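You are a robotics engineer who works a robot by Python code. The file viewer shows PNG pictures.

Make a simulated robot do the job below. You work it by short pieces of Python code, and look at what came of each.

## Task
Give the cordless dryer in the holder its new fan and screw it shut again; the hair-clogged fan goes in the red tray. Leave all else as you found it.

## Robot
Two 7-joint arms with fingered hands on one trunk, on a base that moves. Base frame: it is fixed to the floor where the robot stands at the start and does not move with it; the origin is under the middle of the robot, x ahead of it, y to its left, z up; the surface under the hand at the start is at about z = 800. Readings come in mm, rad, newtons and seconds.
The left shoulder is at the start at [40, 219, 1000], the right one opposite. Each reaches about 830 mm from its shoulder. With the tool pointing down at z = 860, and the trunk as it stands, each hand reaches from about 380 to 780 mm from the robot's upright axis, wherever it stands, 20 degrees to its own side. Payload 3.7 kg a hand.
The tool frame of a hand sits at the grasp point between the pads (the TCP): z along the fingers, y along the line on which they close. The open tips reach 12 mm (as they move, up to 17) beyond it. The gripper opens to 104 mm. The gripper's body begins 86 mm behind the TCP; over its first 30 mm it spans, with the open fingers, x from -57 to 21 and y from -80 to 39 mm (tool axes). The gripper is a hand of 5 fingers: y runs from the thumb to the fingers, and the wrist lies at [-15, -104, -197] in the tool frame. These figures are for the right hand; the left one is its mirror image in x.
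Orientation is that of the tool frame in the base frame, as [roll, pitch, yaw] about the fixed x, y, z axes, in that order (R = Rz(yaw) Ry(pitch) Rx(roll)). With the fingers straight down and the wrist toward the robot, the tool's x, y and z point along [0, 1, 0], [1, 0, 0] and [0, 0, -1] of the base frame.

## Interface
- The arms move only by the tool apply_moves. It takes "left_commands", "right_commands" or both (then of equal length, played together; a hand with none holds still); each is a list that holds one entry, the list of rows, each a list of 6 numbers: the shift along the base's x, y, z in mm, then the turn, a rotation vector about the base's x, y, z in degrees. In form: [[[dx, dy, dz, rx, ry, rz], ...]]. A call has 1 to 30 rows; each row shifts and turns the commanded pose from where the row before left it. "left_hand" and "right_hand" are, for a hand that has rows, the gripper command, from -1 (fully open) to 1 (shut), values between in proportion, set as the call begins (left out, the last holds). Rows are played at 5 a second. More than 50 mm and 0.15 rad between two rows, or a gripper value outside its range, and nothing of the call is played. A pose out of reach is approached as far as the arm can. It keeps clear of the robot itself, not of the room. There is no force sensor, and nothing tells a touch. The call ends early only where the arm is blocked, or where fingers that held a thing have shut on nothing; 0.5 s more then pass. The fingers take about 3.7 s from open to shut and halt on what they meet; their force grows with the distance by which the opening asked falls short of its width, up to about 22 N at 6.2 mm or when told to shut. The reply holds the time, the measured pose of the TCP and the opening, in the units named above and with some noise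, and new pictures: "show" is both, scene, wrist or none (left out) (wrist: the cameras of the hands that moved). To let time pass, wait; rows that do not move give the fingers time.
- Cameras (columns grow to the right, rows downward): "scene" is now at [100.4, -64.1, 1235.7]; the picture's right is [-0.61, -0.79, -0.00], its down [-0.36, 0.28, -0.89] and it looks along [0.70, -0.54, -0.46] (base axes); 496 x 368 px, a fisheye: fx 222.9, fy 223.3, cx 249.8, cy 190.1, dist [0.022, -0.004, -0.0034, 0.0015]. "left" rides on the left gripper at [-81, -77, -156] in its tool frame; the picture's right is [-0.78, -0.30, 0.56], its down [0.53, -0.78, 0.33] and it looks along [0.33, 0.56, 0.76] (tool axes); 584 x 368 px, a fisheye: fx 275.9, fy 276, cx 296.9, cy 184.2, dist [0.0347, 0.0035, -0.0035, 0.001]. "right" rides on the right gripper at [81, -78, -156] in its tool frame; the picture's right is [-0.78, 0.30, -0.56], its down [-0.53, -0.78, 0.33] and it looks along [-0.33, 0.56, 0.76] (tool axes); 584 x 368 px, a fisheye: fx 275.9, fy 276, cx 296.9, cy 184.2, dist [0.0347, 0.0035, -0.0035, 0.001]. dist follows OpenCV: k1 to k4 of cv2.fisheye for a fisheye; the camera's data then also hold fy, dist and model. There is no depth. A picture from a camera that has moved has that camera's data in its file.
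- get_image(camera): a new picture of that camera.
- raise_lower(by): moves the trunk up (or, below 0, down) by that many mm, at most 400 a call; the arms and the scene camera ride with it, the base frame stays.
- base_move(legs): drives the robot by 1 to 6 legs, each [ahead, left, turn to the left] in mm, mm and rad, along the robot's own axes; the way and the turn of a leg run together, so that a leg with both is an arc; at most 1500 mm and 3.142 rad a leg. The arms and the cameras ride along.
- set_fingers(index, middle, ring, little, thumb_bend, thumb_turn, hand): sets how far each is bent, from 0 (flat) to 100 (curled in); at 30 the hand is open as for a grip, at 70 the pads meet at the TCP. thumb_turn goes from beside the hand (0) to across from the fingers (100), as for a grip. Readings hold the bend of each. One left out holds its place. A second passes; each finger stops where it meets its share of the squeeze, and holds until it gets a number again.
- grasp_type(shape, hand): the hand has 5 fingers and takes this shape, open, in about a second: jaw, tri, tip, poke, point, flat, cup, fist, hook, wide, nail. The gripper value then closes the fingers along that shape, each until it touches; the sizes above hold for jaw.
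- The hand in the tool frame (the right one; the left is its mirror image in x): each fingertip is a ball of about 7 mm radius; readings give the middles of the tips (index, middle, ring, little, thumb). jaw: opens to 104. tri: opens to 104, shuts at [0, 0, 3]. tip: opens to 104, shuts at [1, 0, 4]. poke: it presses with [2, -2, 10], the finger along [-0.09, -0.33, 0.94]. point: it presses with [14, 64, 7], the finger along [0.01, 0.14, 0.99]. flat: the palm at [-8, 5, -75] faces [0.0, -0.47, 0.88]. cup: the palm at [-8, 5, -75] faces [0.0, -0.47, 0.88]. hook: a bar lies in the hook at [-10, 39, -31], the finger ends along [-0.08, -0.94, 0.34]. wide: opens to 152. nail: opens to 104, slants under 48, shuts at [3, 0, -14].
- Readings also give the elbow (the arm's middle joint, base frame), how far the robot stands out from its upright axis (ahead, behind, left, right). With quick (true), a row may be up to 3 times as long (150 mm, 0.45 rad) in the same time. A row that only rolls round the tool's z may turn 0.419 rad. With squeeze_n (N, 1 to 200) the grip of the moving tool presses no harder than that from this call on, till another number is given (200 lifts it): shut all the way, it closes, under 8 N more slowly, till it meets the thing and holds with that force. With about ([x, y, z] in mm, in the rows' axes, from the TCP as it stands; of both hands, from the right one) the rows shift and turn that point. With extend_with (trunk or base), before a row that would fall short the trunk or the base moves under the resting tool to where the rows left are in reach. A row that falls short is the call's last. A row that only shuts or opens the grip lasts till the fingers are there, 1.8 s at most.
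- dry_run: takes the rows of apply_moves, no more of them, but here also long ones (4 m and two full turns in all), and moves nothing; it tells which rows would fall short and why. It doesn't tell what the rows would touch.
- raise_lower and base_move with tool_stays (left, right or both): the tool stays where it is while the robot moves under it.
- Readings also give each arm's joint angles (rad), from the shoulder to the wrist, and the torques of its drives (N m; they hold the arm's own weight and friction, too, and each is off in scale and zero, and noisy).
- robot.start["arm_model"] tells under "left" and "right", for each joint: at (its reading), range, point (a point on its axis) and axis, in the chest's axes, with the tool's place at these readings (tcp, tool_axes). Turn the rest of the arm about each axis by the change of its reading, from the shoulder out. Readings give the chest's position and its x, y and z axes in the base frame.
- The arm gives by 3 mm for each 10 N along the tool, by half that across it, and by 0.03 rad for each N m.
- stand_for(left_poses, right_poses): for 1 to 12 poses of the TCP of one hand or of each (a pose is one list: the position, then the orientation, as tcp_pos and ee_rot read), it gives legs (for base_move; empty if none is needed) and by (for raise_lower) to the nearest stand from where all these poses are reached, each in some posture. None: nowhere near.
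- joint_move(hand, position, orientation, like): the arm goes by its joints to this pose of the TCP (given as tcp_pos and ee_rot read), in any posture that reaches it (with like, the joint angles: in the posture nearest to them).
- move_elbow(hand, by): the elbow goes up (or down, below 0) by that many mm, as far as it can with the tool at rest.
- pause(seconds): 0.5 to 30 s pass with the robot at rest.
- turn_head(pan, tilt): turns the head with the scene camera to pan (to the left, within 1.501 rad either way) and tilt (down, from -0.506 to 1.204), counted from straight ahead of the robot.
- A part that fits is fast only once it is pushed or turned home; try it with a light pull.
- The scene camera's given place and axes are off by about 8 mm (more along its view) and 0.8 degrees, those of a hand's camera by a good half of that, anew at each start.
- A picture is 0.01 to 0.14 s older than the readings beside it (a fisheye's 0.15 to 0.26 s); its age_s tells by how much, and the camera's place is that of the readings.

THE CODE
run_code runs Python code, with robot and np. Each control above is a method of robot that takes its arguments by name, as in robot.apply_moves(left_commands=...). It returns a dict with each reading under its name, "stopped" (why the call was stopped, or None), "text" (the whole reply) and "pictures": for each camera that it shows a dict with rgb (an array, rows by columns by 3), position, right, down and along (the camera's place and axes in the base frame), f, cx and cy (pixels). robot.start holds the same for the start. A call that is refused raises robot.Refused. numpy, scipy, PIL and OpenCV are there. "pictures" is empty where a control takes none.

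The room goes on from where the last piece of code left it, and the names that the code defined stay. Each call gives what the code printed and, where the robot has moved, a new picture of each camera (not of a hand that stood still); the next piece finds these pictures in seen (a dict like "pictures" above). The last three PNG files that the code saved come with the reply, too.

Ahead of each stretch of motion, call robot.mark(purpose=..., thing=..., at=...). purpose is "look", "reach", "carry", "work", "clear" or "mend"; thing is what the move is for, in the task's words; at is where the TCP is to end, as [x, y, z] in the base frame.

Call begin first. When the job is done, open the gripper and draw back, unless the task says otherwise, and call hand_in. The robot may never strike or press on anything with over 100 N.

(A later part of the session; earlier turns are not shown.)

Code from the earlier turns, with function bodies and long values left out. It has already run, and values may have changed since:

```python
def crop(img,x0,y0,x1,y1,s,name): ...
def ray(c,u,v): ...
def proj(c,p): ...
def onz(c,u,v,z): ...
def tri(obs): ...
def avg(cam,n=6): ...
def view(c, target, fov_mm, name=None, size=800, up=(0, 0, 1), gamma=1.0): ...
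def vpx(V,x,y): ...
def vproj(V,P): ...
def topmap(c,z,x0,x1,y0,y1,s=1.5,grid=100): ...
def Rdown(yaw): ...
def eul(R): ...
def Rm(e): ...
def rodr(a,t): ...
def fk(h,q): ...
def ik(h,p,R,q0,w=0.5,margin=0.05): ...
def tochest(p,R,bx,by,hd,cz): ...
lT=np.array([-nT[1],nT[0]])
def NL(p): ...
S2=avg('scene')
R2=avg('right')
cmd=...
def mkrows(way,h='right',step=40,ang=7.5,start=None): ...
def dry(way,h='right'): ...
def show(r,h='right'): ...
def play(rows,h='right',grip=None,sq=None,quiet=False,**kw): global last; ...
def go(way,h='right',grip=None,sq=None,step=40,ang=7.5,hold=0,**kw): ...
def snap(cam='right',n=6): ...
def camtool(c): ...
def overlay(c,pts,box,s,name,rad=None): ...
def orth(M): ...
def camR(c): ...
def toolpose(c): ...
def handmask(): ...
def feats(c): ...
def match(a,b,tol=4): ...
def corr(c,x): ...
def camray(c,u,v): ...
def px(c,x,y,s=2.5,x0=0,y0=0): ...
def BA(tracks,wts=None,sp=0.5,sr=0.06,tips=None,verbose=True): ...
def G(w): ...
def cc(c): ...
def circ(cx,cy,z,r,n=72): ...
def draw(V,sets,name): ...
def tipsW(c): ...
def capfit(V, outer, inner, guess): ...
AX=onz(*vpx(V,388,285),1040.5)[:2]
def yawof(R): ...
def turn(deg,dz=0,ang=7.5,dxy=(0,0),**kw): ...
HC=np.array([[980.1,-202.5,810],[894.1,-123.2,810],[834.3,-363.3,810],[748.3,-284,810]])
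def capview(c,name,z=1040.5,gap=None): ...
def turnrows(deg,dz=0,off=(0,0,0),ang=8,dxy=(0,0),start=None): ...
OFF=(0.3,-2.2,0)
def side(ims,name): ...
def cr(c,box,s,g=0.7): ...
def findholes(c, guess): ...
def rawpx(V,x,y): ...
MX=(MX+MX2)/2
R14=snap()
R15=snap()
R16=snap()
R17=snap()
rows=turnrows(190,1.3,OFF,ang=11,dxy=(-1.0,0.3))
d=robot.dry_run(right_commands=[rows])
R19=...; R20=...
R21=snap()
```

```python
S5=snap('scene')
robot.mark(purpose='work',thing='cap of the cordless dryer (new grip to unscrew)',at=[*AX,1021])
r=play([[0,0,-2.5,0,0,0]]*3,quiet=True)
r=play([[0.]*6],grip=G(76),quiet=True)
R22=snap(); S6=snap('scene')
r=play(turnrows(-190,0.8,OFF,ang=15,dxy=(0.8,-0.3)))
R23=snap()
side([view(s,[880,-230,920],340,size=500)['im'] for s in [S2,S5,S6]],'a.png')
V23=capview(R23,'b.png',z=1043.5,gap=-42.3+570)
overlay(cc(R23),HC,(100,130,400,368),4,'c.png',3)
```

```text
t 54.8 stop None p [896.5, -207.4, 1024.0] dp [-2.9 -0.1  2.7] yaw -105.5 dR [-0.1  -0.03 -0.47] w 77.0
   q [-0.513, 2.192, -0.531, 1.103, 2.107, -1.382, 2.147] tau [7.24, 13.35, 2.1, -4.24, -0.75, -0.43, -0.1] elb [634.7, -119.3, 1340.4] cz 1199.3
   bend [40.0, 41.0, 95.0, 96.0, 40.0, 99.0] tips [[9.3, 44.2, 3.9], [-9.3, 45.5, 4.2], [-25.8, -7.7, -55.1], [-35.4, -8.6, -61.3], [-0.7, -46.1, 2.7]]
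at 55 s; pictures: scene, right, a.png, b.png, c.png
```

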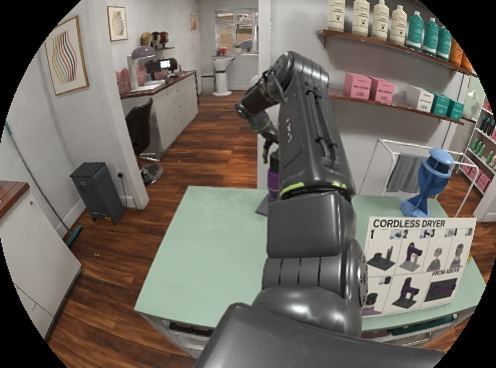

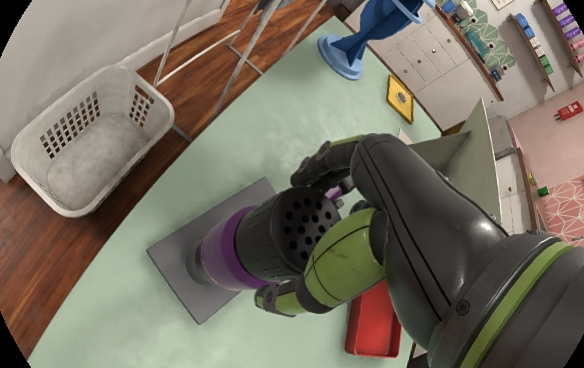

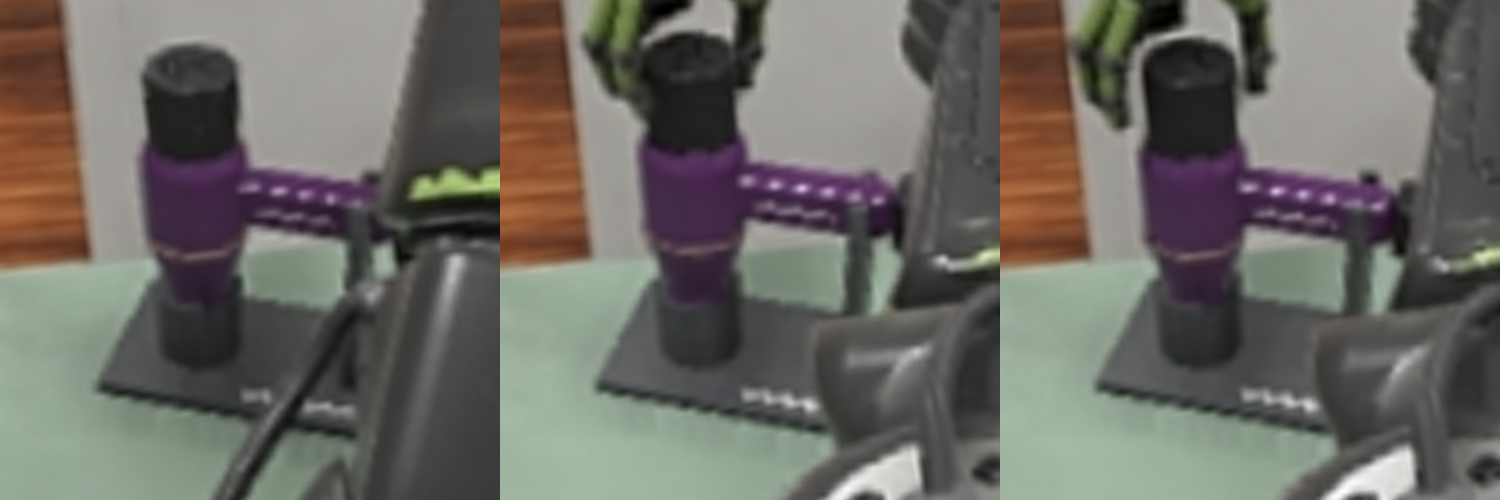

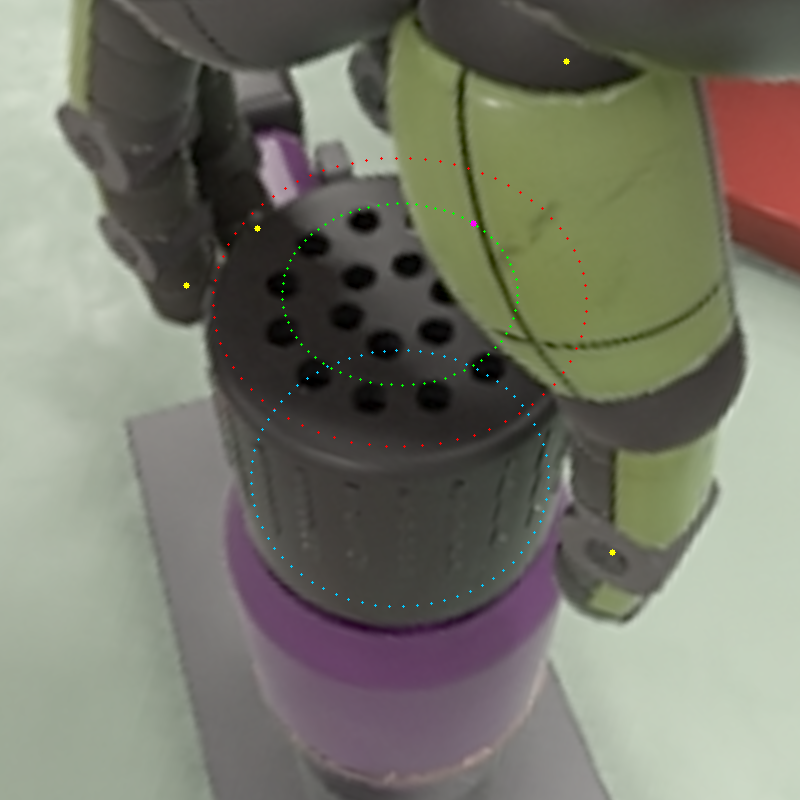

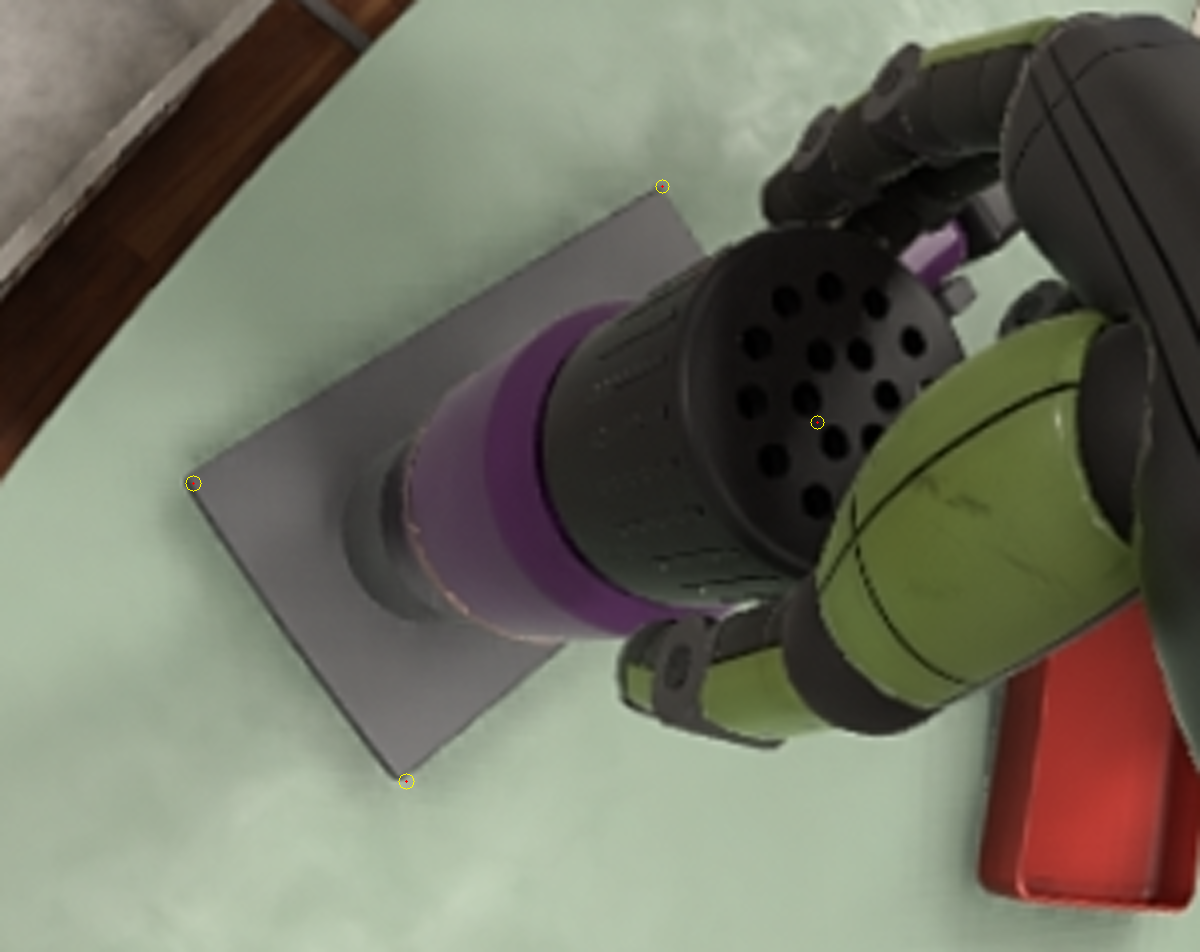

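```python
rows=turnrows(190,1.3,OFF,ang=11,dxy=(-1.0,0.3))
d=robot.dry_run(right_commands=[rows]); print(d['text'][:30])
if d['text'].startswith('every'):
    robot.mark(purpose='work',thing='cap of the cordless dryer (unscrew)',at=[*AX,1022])
    r=play([[0.6,0,-0.3,0,0,0]]+[[0.]*6]*3,grip=1,quiet=True)
    R24=snap()
    r=play(rows)
    R25=snap(); S7=snap('scene')
    robot.mark(purpose='work',thing='cap of the cordless dryer (light pull)',at=list(cmd['right'][0]+[0,0,7]))
    r=play([[0,0,2.3,0,0,0]]*3)
    R26=snap(); S8=snap('scene')
    side([cr(c,(180,170,340,310),3.3) for c in [R24,R25,R26]],'b.png')
    side([view(s,[880,-230,920],340,size=500)['im'] for s in [S6,S7,S8]],'a.png')
```

```text
every row is in reach
right fi
t 61.5 stop None p [898.5, -202.9, 1026.1] dp [-1.9 -0.1  3.8] yaw 84.9 dR [ 0.11  0.16 -0.13] w 47.0
   q [1.244, 1.625, -1.14, 0.536, 2.136, -1.693, -1.618] tau [3.04, 6.38, 4.35, 1.61, 0.94, 0.16, 0.02] elb [618.4, -227.6, 1205.4] cz 1199.3
   bend [52.0, 52.0, 100.0, 100.0, 54.0, 99.0] tips [[9.3, 31.2, 3.7], [-8.5, 30.8, 4.3], [-24.9, -4.4, -65.7], [-37.2, -6.0, -71.7], [0.6, -36.2, 3.4]]
t 62.6 stop None p [897.9, -202.6, 1031.7] dp [-2.5  0.2  2.5] yaw 84.9 dR [ 0.11  0.16 -0.13] w 46.7
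   q [1.262, 1.62, -1.103, 0.531, 2.089, -1.714, -1.604] tau [3.17, 5.74, 4.33, 1.58, 1.0, 0.14, 0.04] elb [616.3, -227.4, 1208.9] cz 1199.3
   bend [52.0, 52.0, 100.0, 100.0, 53.0, 100.0] tips [[9.3, 31.2, 3.7], [-8.5, 30.8, 4.3], [-24.9, -4.4, -65.7], [-37.2, -6.0, -71.7], [0.6, -36.2, 3.4]]
at 63 s; pictures: scene, right, b.png, a.png
```

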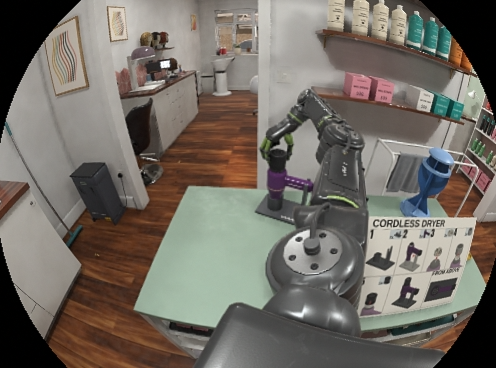

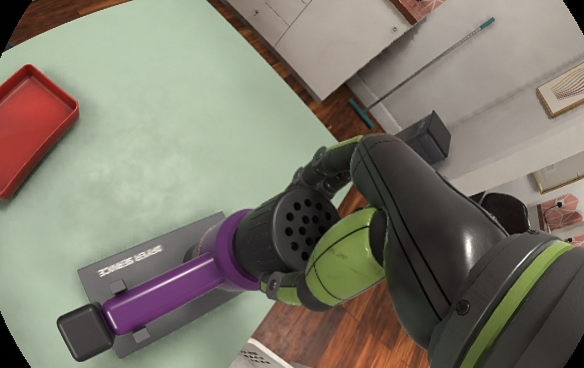

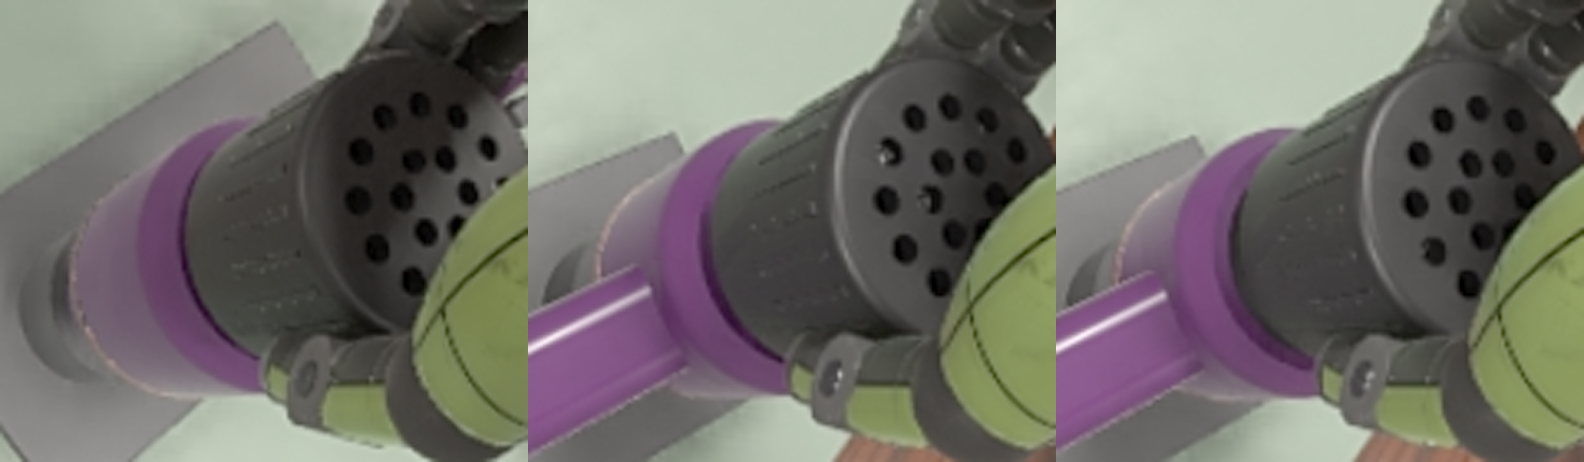

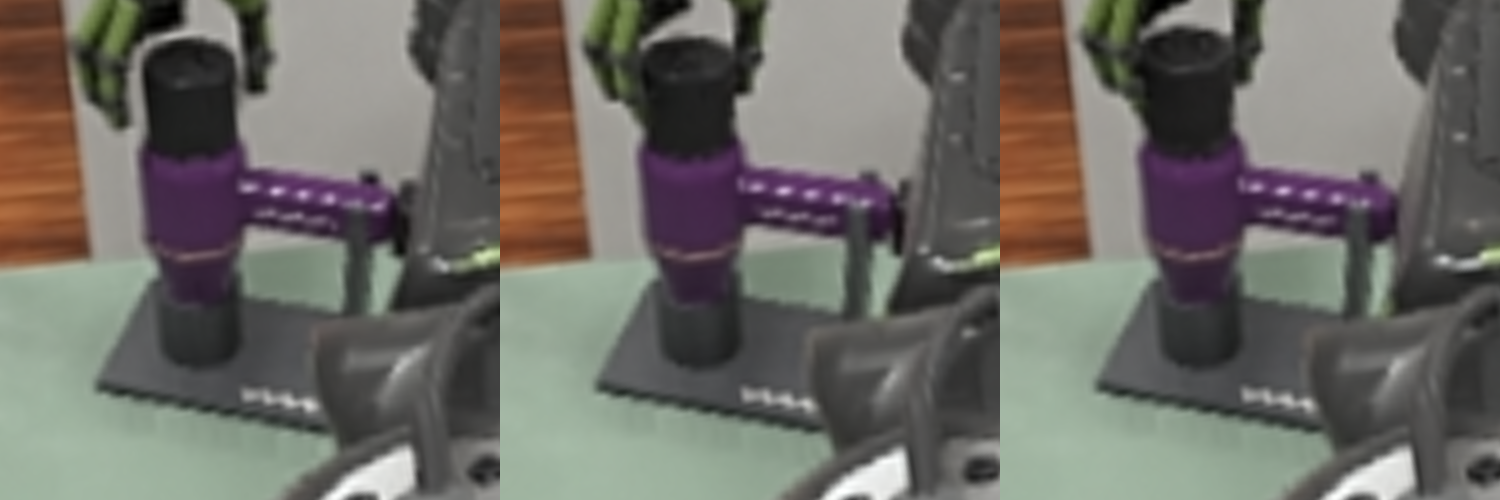

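```python
robot.mark(purpose='carry',thing='cap of the cordless dryer',at=[800,60,826])
CAPFREE=[x.copy() for x in R25['cmd']]
r=play([[0,0,7,0,0,0]]*8)
R27=snap(); S9=snap('scene')
V=view(cc(R27),[*AX,1030],150,'a.png',gamma=0.7)
side([view(s,[890,-210,1000],260,size=600)['im'] for s in [S8,S9]],'b.png')
```

```text
t 65.3 stop None p [897.6, -201.2, 1087.7] dp [-2.8  1.6  2.5] yaw 84.9 dR [-0.02  0.17 -0.13] w 45.9
   q [1.566, 1.515, -0.782, 0.436, 1.518, -1.941, -1.555] tau [3.81, 0.89, 2.88, 4.42, 0.65, 0.03, 0.04] elb [637.5, -203.4, 1213.9] cz 1199.3
   bend [52.0, 51.0, 100.0, 100.0, 55.0, 100.0] tips [[9.1, 30.6, 3.8], [-8.0, 32.3, 3.5], [-24.9, -4.4, -65.7], [-37.2, -6.0, -71.7], [0.8, -35.9, 2.8]]
at 65 s; pictures: scene, right, a.png, b.png
```

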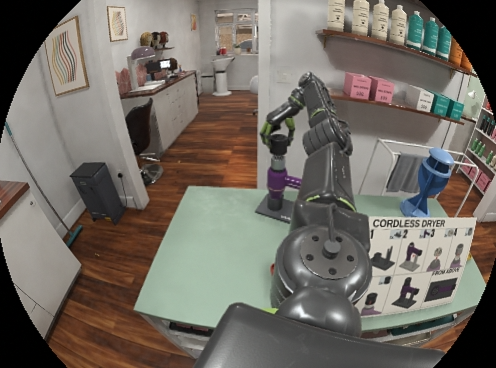

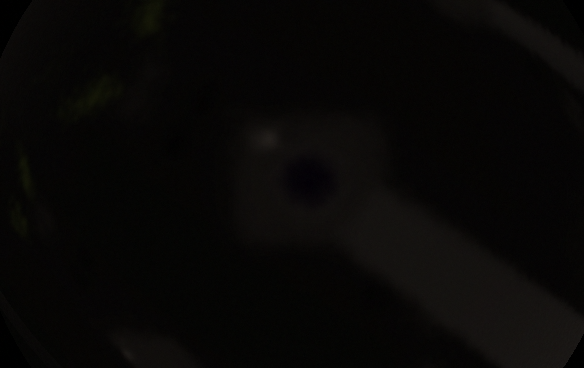

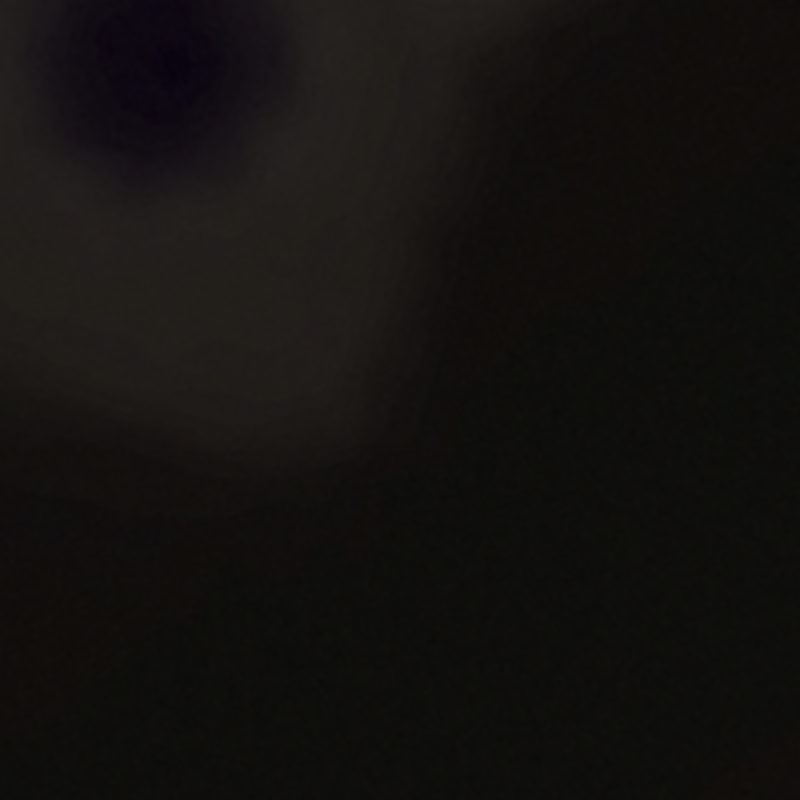

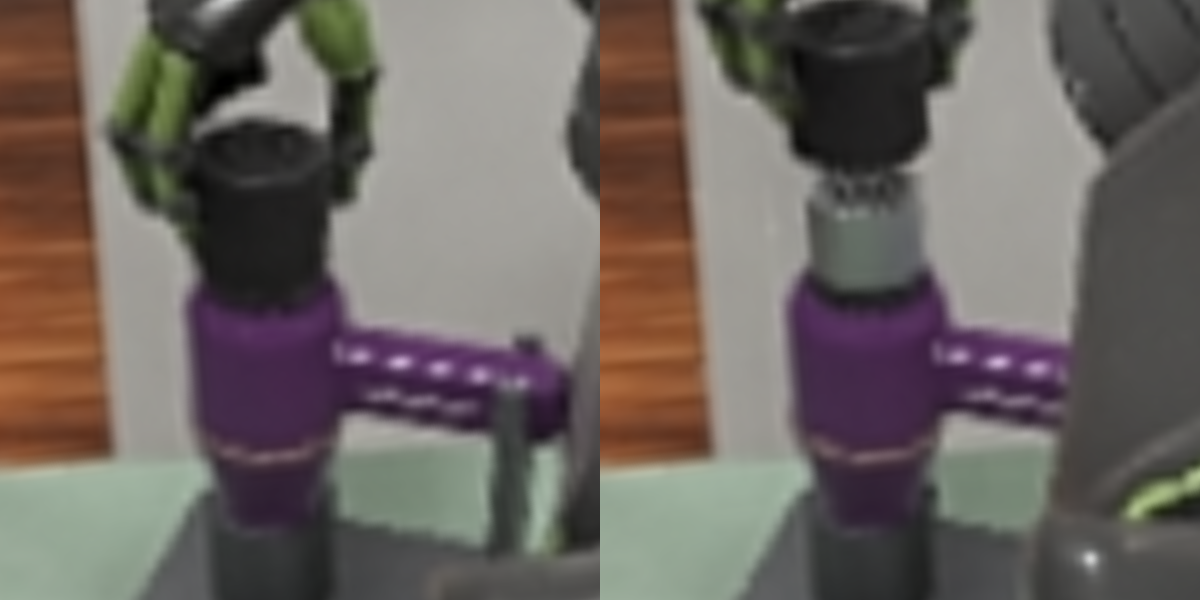

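```python
CAPP=np.array([790,110.]); YS=20
p=cmd['right'][0]
way=[(p+[-12,18,3],Rdown(62),15),([850,-60,1075],Rdown(40)),([805,70,980],Rdown(25)),([*CAPP,890],Rdown(YS)),([*CAPP,845],None,20)]
d=dry(way)
if d['text'].startswith('every'):
    robot.mark(purpose='carry',thing='cap of the cordless dryer',at=[*CAPP,830])
    r=go(way[:2]); R28=snap()
    r=go(way[2:]); R29=snap(); S10=snap('scene')
    crop(R28['rgb'],0,0,584,368,2,'a.png')
    V=view(cc(R29),[*CAPP,835],150,'b.png',gamma=0.7)
    view(S10,[*CAPP,835],260,'c.png',size=600)
```

```text
9 every row is in reach
right fingertips at the last pose, as now bent (base frame): [[813.0, 129.0, 844.0], [821.0, 114.0, 844.0], [793.0, 85.0, 914.0], [795.0, 73.0, 919.0], [755.0, 99.0, 845.0]]
t 68.0 stop None p [849.4, -58.1, 1078.9] dp [-0.6  1.9  3.9] yaw 39.8 dR [ 0.28  0.2  -0.23] w 45.9
   q [1.183, 2.004, -1.107, 1.728, 1.775, -1.004, -0.045] tau [1.69, 5.97, 7.41, -0.63, -0.05, 0.74, -0.05] elb [532.1, -300.3, 1250.0] cz 1199.3
   bend [52.0, 51.0, 100.0, 100.0, 55.0, 100.0] tips [[9.1, 30.6, 3.8], [-8.0, 32.3, 3.5], [-24.9, -4.4, -65.7], [-37.2, -6.0, -71.7], [0.8, -35.9, 2.8]]
t 70.7 stop None p [787.1, 110.0, 845.5] dp [-2.9  0.   0.5] yaw 20.1 dR [0.07 0.31 0.07] w 45.9
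   q [0.824, 1.482, -1.319, 1.979, 0.588, -0.948, 1.456] tau [6.78, 8.77, 6.16, 1.94, -0.82, 0.14, 0.0] elb [634.8, -201.0, 1170.8] cz 1199.4
   bend [52.0, 51.0, 100.0, 100.0, 55.0, 100.0] tips [[9.1, 30.6, 3.8], [-8.0, 32.3, 3.5], [-24.9, -4.4, -65.7], [-37.2, -6.0, -71.7], [0.8, -35.9, 2.8]]
at 71 s; pictures: scene, right, a.png, b.png, c.png
```

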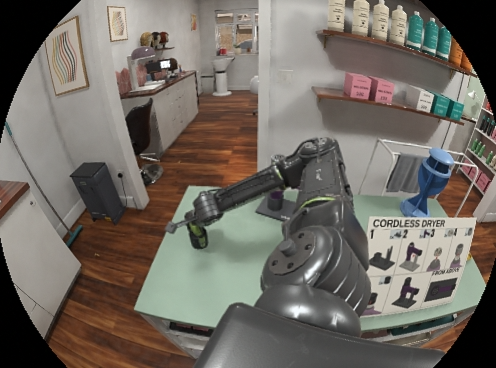

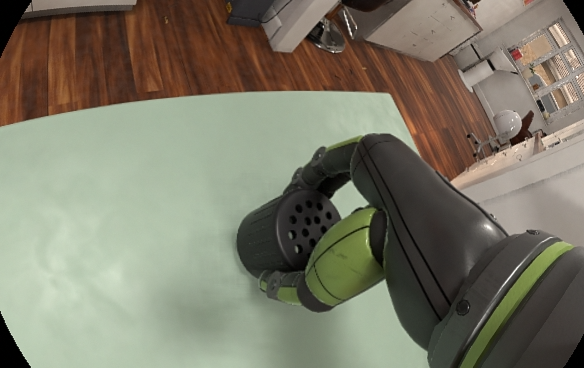

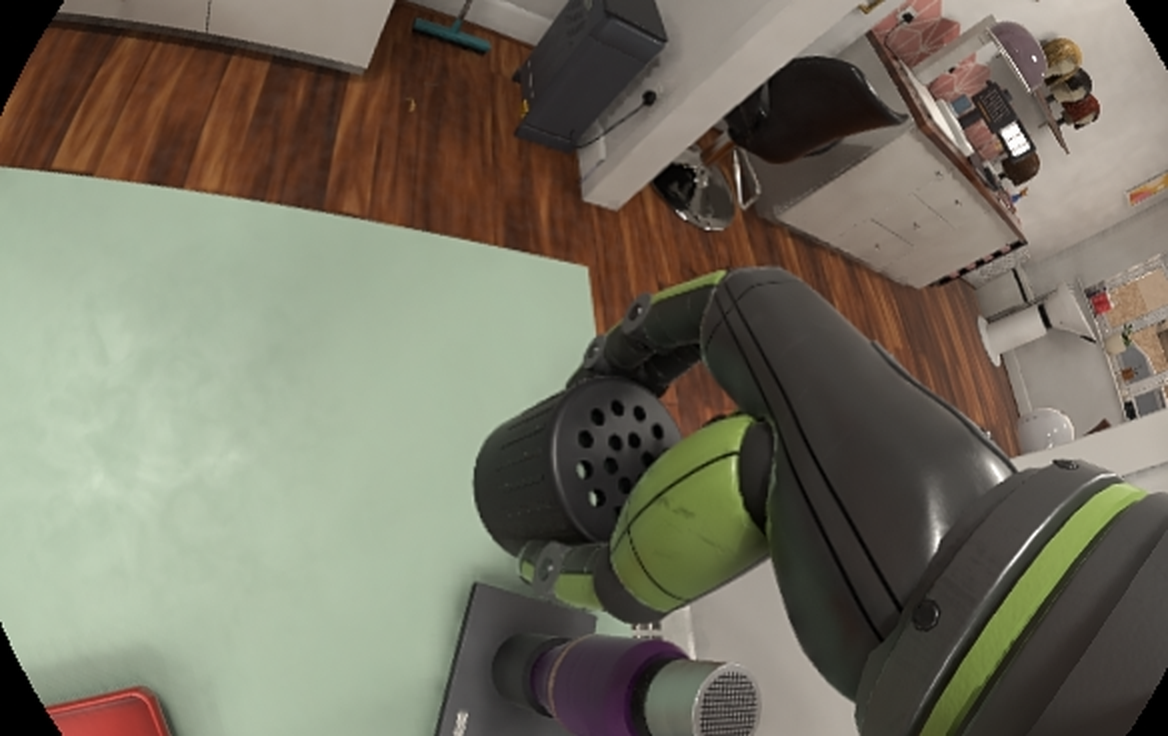

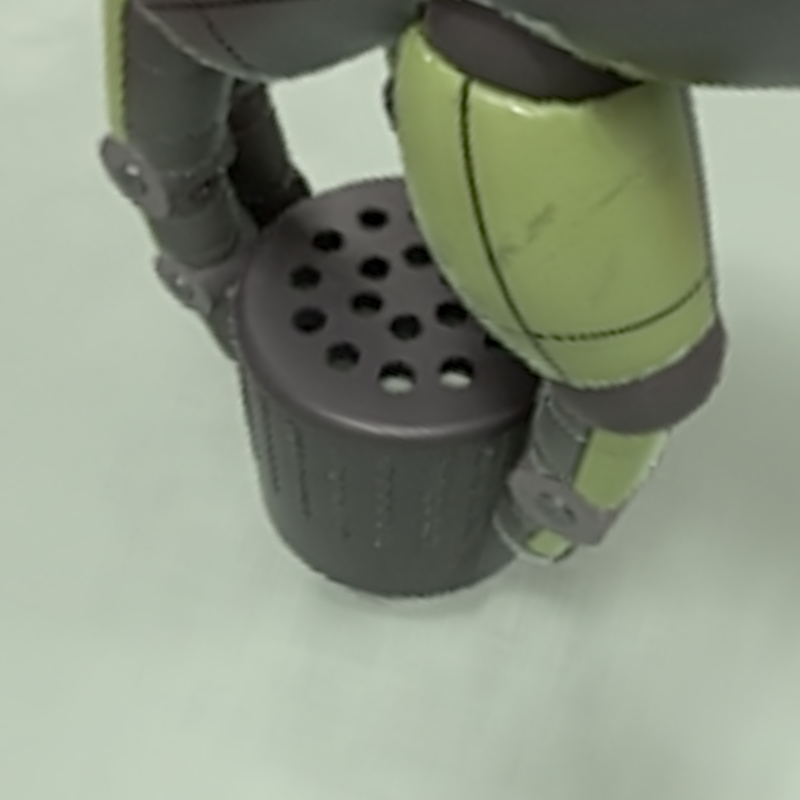

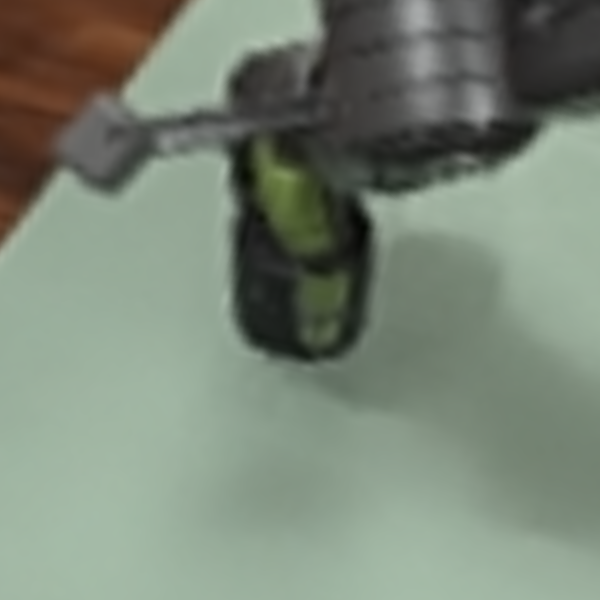

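```python
def cw(c): return corr(c,MX)
def edgepts(c,us,v0f,half=8):
    out=[]
    for u in us:
        v0=int(v0f(u)); col=c['rgbf'][v0-half:v0+half+1,u-1:u+2,1].mean(1); g=np.diff(col); k=np.argmax(g); k=min(max(k,1),len(g)-2)
        w=np.clip(g[k-1:k+2],0,None); out.append((u,v0-half+.5+(w*np.arange(k-1,k+2)).sum()/w.sum()))
    return out
e29=edgepts(R29,[60,120,180,240,300,360],lambda u:np.interp(u,[0,100,200,300,390],[126,106,95,91,94]))
e2=edgepts(R2,[130,170,210,250,290],lambda u:np.interp(u,[116,200,300],[186,210,234]))
e28=edgepts(R28,[20,80,140,200,260],lambda u:np.interp(u,[0,150,294],[83,103,133]))
for z in [790,800,810]:
    print(z,[np.round(np.mean([onz(cw(c),u,v,z)[:2]@lT for u,v in e]),1) for c,e in [(R29,e29),(R28,e28),(R2,e2)]])
V=view(cc(R29),[*CAPP,835],150,gamma=0.7)
x,e=capfit(V,{2:(372,218),3:(327,241),4:(304,277),5:(308,320),6:(343,356),7:(396,377),8:(455,372)},None,[*CAPP,865,-60]); print(x,e)
draw(V,[circ(x[0],x[1],x[2],28.5),circ(x[0],x[1],x[2]-50,28.5),circ(x[0],x[1],x[2]-55,28.5)],'a.png');
```

```text
790 [np.float64(524.7), np.float64(529.1), np.float64(522.7)]
800 [np.float64(518.1), np.float64(521.9), np.float64(519.5)]
810 [np.float64(511.4), np.float64(514.8), np.float64(516.3)]
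[792.05947252 106.92660506 863.27022715 -63.77466746] 2.077684261805075
at 71 s; pictures: a.png
```

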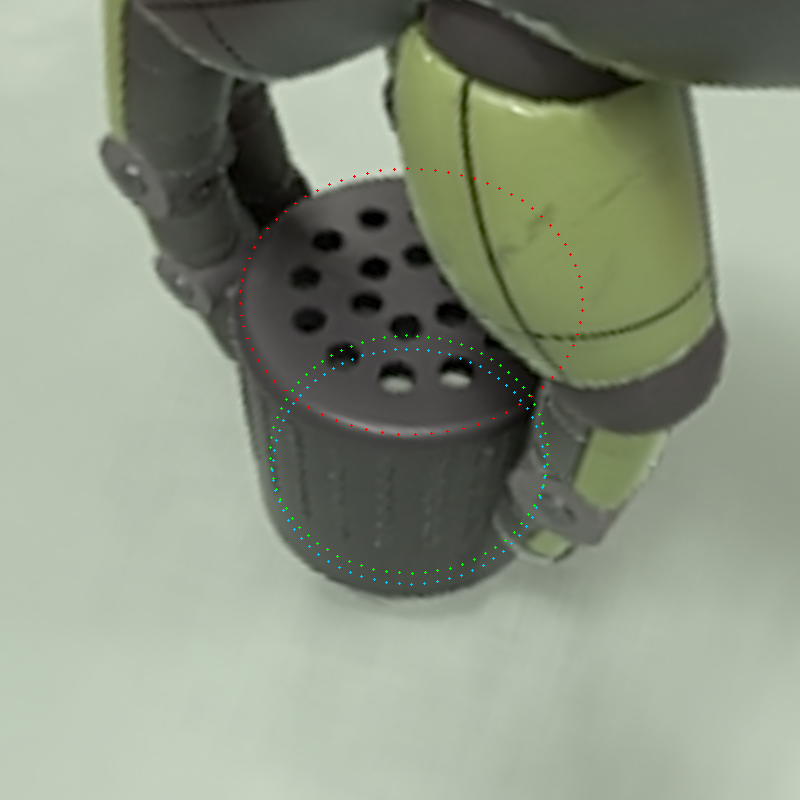

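```python
r=go([([*CAPP,835],None,5),([*CAPP,830.5],None,2.5)])
R30=snap()
side([cr(c,(200,170,350,310),3.5) for c in [R25,R29,R30]],'b.png')
print(toolpose(R29)[0],toolpose(R30)[0])
```

```text
t 71.8 stop None p [787.6, 110.1, 834.5] dp [-2.4  0.1  4. ] yaw 20.1 dR [0.07 0.31 0.07] w 46.3
   q [0.803, 1.461, -1.328, 1.953, 0.559, -0.929, 1.477] tau [7.23, 8.33, 5.76, 1.47, -0.8, 0.08, 0.06] elb [638.8, -196.9, 1165.3] cz 1199.4
   bend [52.0, 51.0, 100.0, 100.0, 55.0, 99.0] tips [[9.1, 30.6, 3.8], [-7.7, 31.4, 3.8], [-24.9, -4.4, -65.7], [-37.2, -6.0, -71.7], [1.5, -35.4, 3.3]]
[786.75359564 110.84616472 845.29476544] [788.12337325 109.9637171  834.86037082]
at 72 s; pictures: scene, right, b.png
```

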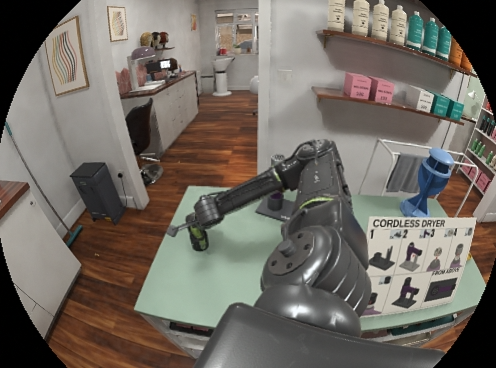

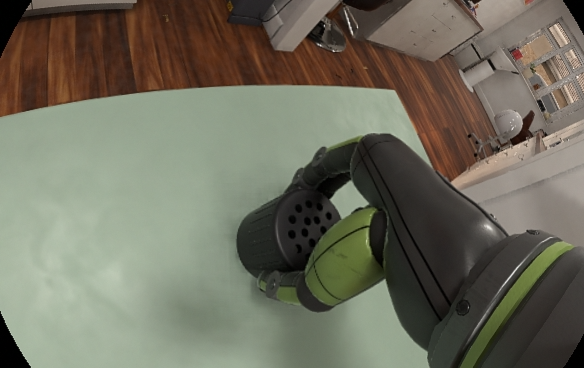

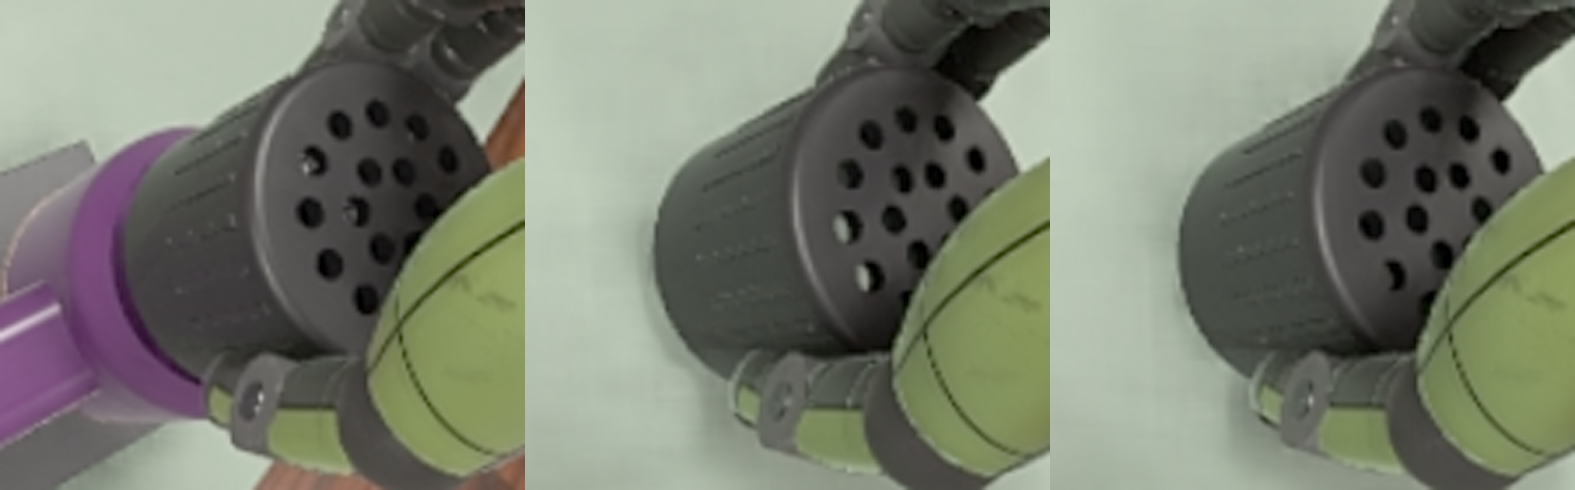

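```python
r=go([([*CAPP,828],None,2.5)])
robot.mark(purpose='clear',thing='cap of the cordless dryer',at=[*CAPP,900])
r=play([[0.]*6],grip=G(76))
R31=snap()
robot.mark(purpose='reach',thing='filter sleeve of the dryer',at=[*AX,1020])
AX=np.array([899.5,-205.5]); YF=20
r=go([([*CAPP,885],None,25)],quiet=True); R32=snap()
r=go([([810,40,1010],None),([860,-120,1075],None),([*AX,1075],Rdown(YF),30)])
R33=snap(); S11=snap('scene')
side([cr(c,(180,170,350,330),3.5) for c in [R31,R32]],'a.png')
V33=view(cc(R33),[*AX,1010],140,gamma=0.8); draw(V33,[circ(*AX,1034,24),circ(*AX,998,24)],'b.png');
```

```text
t 72.5 stop None p [788.0, 111.6, 830.1] dp [-2.   1.6  2.1] yaw 20.1 dR [0.07 0.31 0.07] w 46.4
   q [0.798, 1.454, -1.332, 1.946, 0.548, -0.925, 1.484] tau [7.43, 8.54, 5.87, 1.67, -0.71, -0.03, -0.06] elb [639.7, -195.3, 1164.4] cz 1199.4
   bend [52.0, 52.0, 100.0, 100.0, 55.0, 99.0] tips [[9.1, 30.6, 3.8], [-7.7, 31.4, 3.8], [-24.9, -4.4, -65.7], [-37.2, -6.0, -71.7], [2.5, -35.3, 2.5]]
t 73.8 stop None p [788.1, 111.6, 830.0] dp [-1.9  1.6  2. ] yaw 20.1 dR [0.07 0.31 0.07] w 77.4
   q [0.798, 1.454, -1.332, 1.946, 0.548, -0.923, 1.484] tau [7.36, 8.77, 6.22, 1.69, -0.75, 0.07, 0.01] elb [639.7, -195.3, 1164.4] cz 1199.4
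   bend [40.0, 40.0, 96.0, 97.0, 40.0, 98.0] tips [[9.2, 45.7, 4.0], [-8.2, 44.7, 3.7], [-25.2, -5.9, -57.4], [-36.6, -6.2, -63.4], [-0.4, -47.9, 3.2]]
t 78.1 stop None p [896.9, -206.1, 1076.7] dp [-2.6 -0.6  1.7] yaw 20.2 dR [0.18 0.35 0.18] w 77.4
   q [1.234, 2.066, -1.215, 1.405, 1.784, -1.014, -0.108] tau [-0.21, 6.31, 6.95, -0.18, -0.11, 0.8, 0.03] elb [514.3, -309.5, 1251.8] cz 1197.8
   bend [40.0, 40.0, 95.0, 96.0, 40.0, 98.0] tips [[9.2, 45.7, 4.0], [-8.2, 44.7, 3.7], [-24.5, -7.2, -54.9], [-36.1, -8.3, -61.0], [-0.4, -47.9, 3.2]]
at 78 s; pictures: scene, right, a.png, b.png
```

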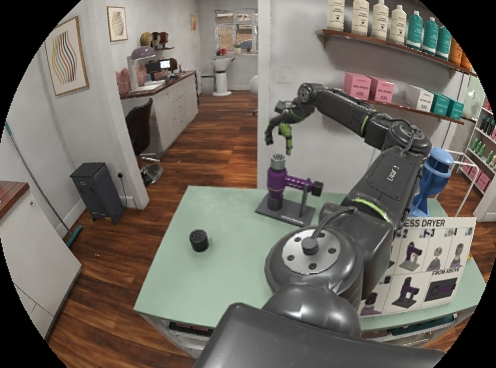

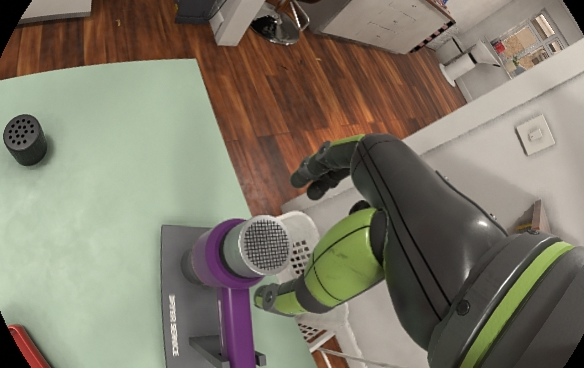

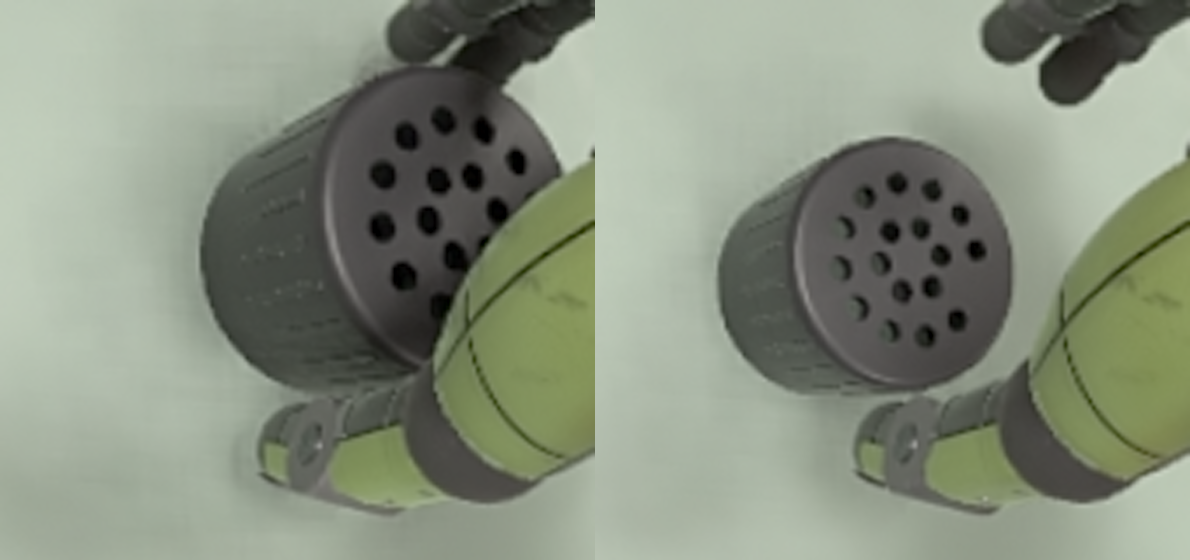

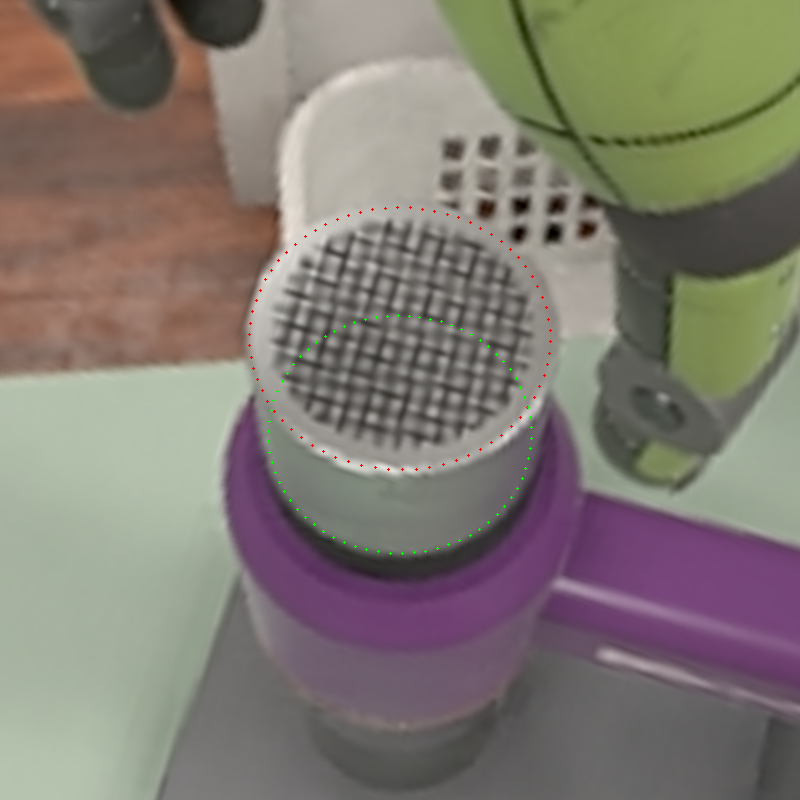

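```python
def tcpfor(xy,z,yaw,off=OFF):
    R=Rdown(yaw); p=np.array([xy[0],xy[1],z])-R@np.array([off[0],off[1],0]); return p,R
pF,RF=tcpfor(AX+[-0.3,-0.3],1018,YF,(0.3,-1.6))
robot.mark(purpose='reach',thing='filter sleeve of the dryer',at=list(pF))
r=go([(pF+[0,0,30],RF,20),(pF,RF,15)],grip=G(66),quiet=True)
R34=snap()
r=play([[0.]*6]*2,grip=1,sq=12)
R35=snap(); S12=snap('scene')
robot.mark(purpose='carry',thing='filter sleeve of the dryer',at=[830,0,822])
r=play([[0,0,3,0,0,0]]*3)
R36=snap(); S13=snap('scene')
side([cr(c,(180,170,340,310),3.3) for c in [R34,R35,R36]],'b.png')
side([view(s,[890,-210,980],260,size=500)['im'] for s in [S11,S12,S13]],'a.png')
```

```text
t 81.1 stop None p [897.8, -205.4, 1019.6] dp [-3.   0.1  1.6] yaw 20.1 dR [0.11 0.2  0.07] w 40.7
   q [1.269, 2.059, -1.405, 1.431, 1.792, -0.85, -0.113] tau [-0.31, 5.24, 7.3, -0.28, -0.04, 0.71, 0.0] elb [513.5, -310.1, 1241.0] cz 1197.8
   bend [55.0, 54.0, 99.0, 100.0, 53.0, 100.0] tips [[9.1, 27.6, 3.9], [-8.7, 28.5, 3.9], [-25.6, -6.7, -61.8], [-35.9, -8.8, -66.8], [0.0, -31.2, 3.4]]
t 82.1 stop None p [898.9, -205.3, 1029.7] dp [-1.9  0.2  2.7] yaw 20.1 dR [0.07 0.31 0.07] w 40.4
   q [1.264, 2.059, -1.374, 1.424, 1.792, -0.876, -0.113] tau [-0.69, 5.64, 7.43, -0.31, -0.06, 0.66, 0.0] elb [513.5, -310.1, 1243.7] cz 1197.8
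   bend [55.0, 54.0, 100.0, 100.0, 53.0, 100.0] tips [[9.1, 27.6, 3.9], [-8.7, 28.5, 3.9], [-25.4, -4.6, -66.4], [-37.2, -6.2, -70.0], [0.0, -31.2, 3.4]]
at 82 s; pictures: scene, right, b.png, a.png
```

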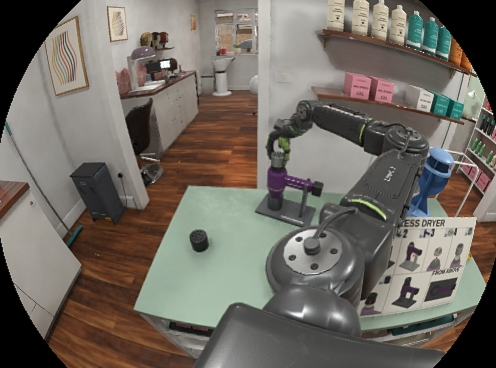

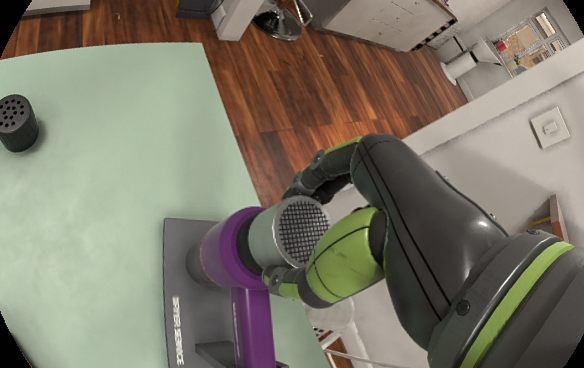

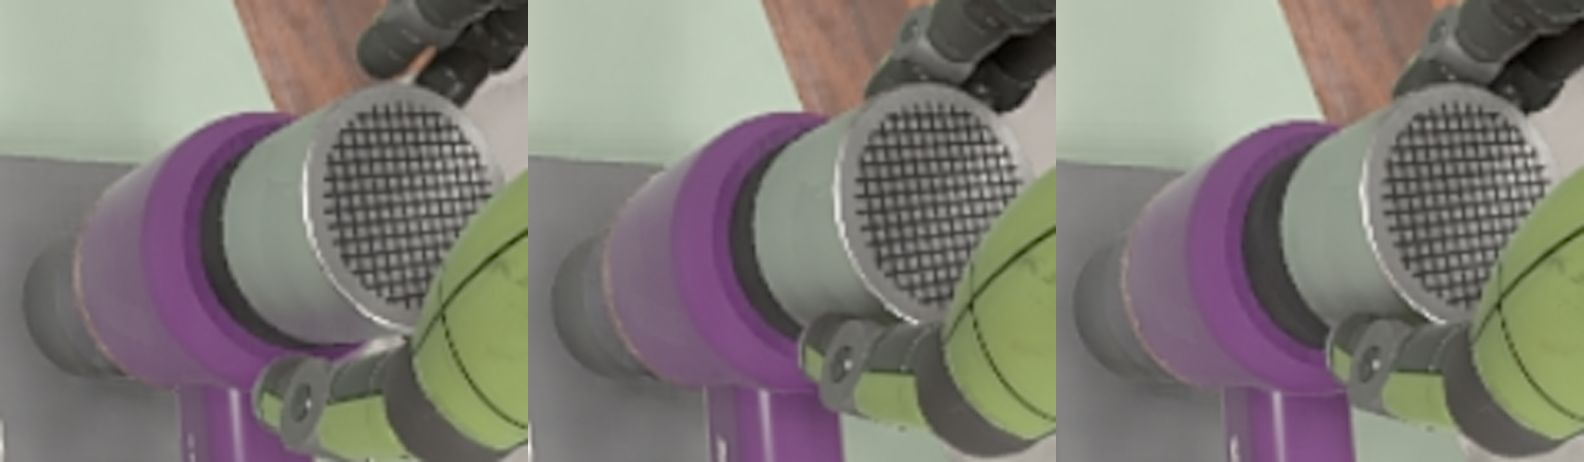

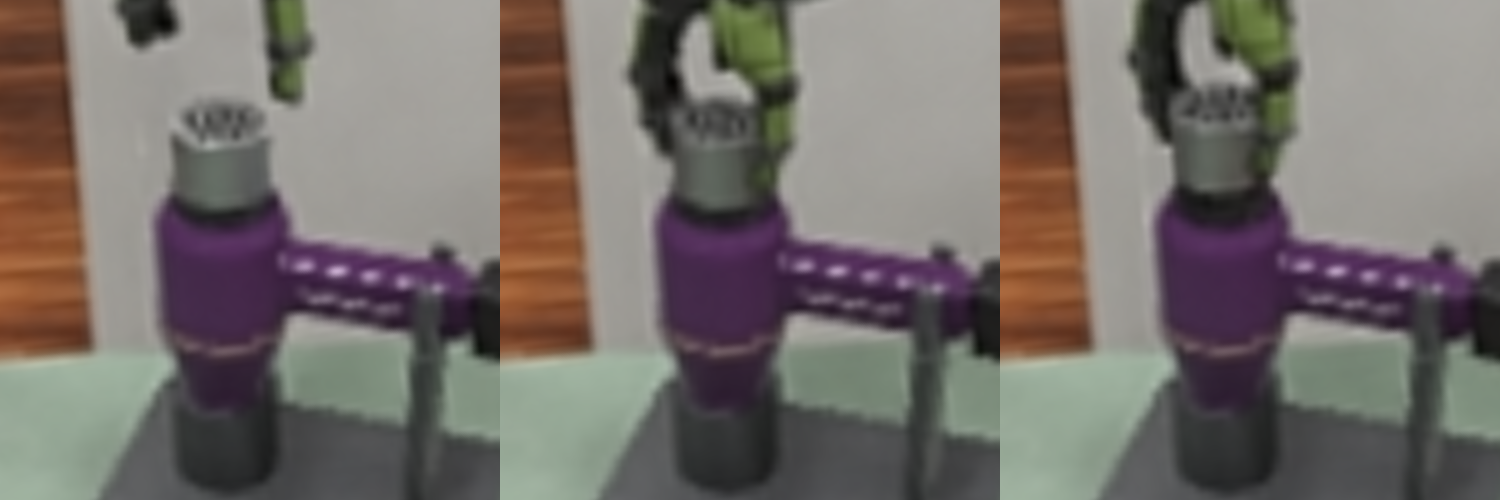

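```python
FP=np.array([815,5.])
robot.mark(purpose='carry',thing='filter sleeve of the dryer',at=[*FP,820])
r=go([(pF+[0,0,48],None,8)],quiet=True)
R37=snap(); S14=snap('scene')
V37=view(cc(R37),[*AX,1020],130,'a.png',gamma=0.7)
view(S14,[890,-210,1020],200,'b.png',size=500);
```

```text
at 84 s; pictures: scene, right, a.png, b.png
```

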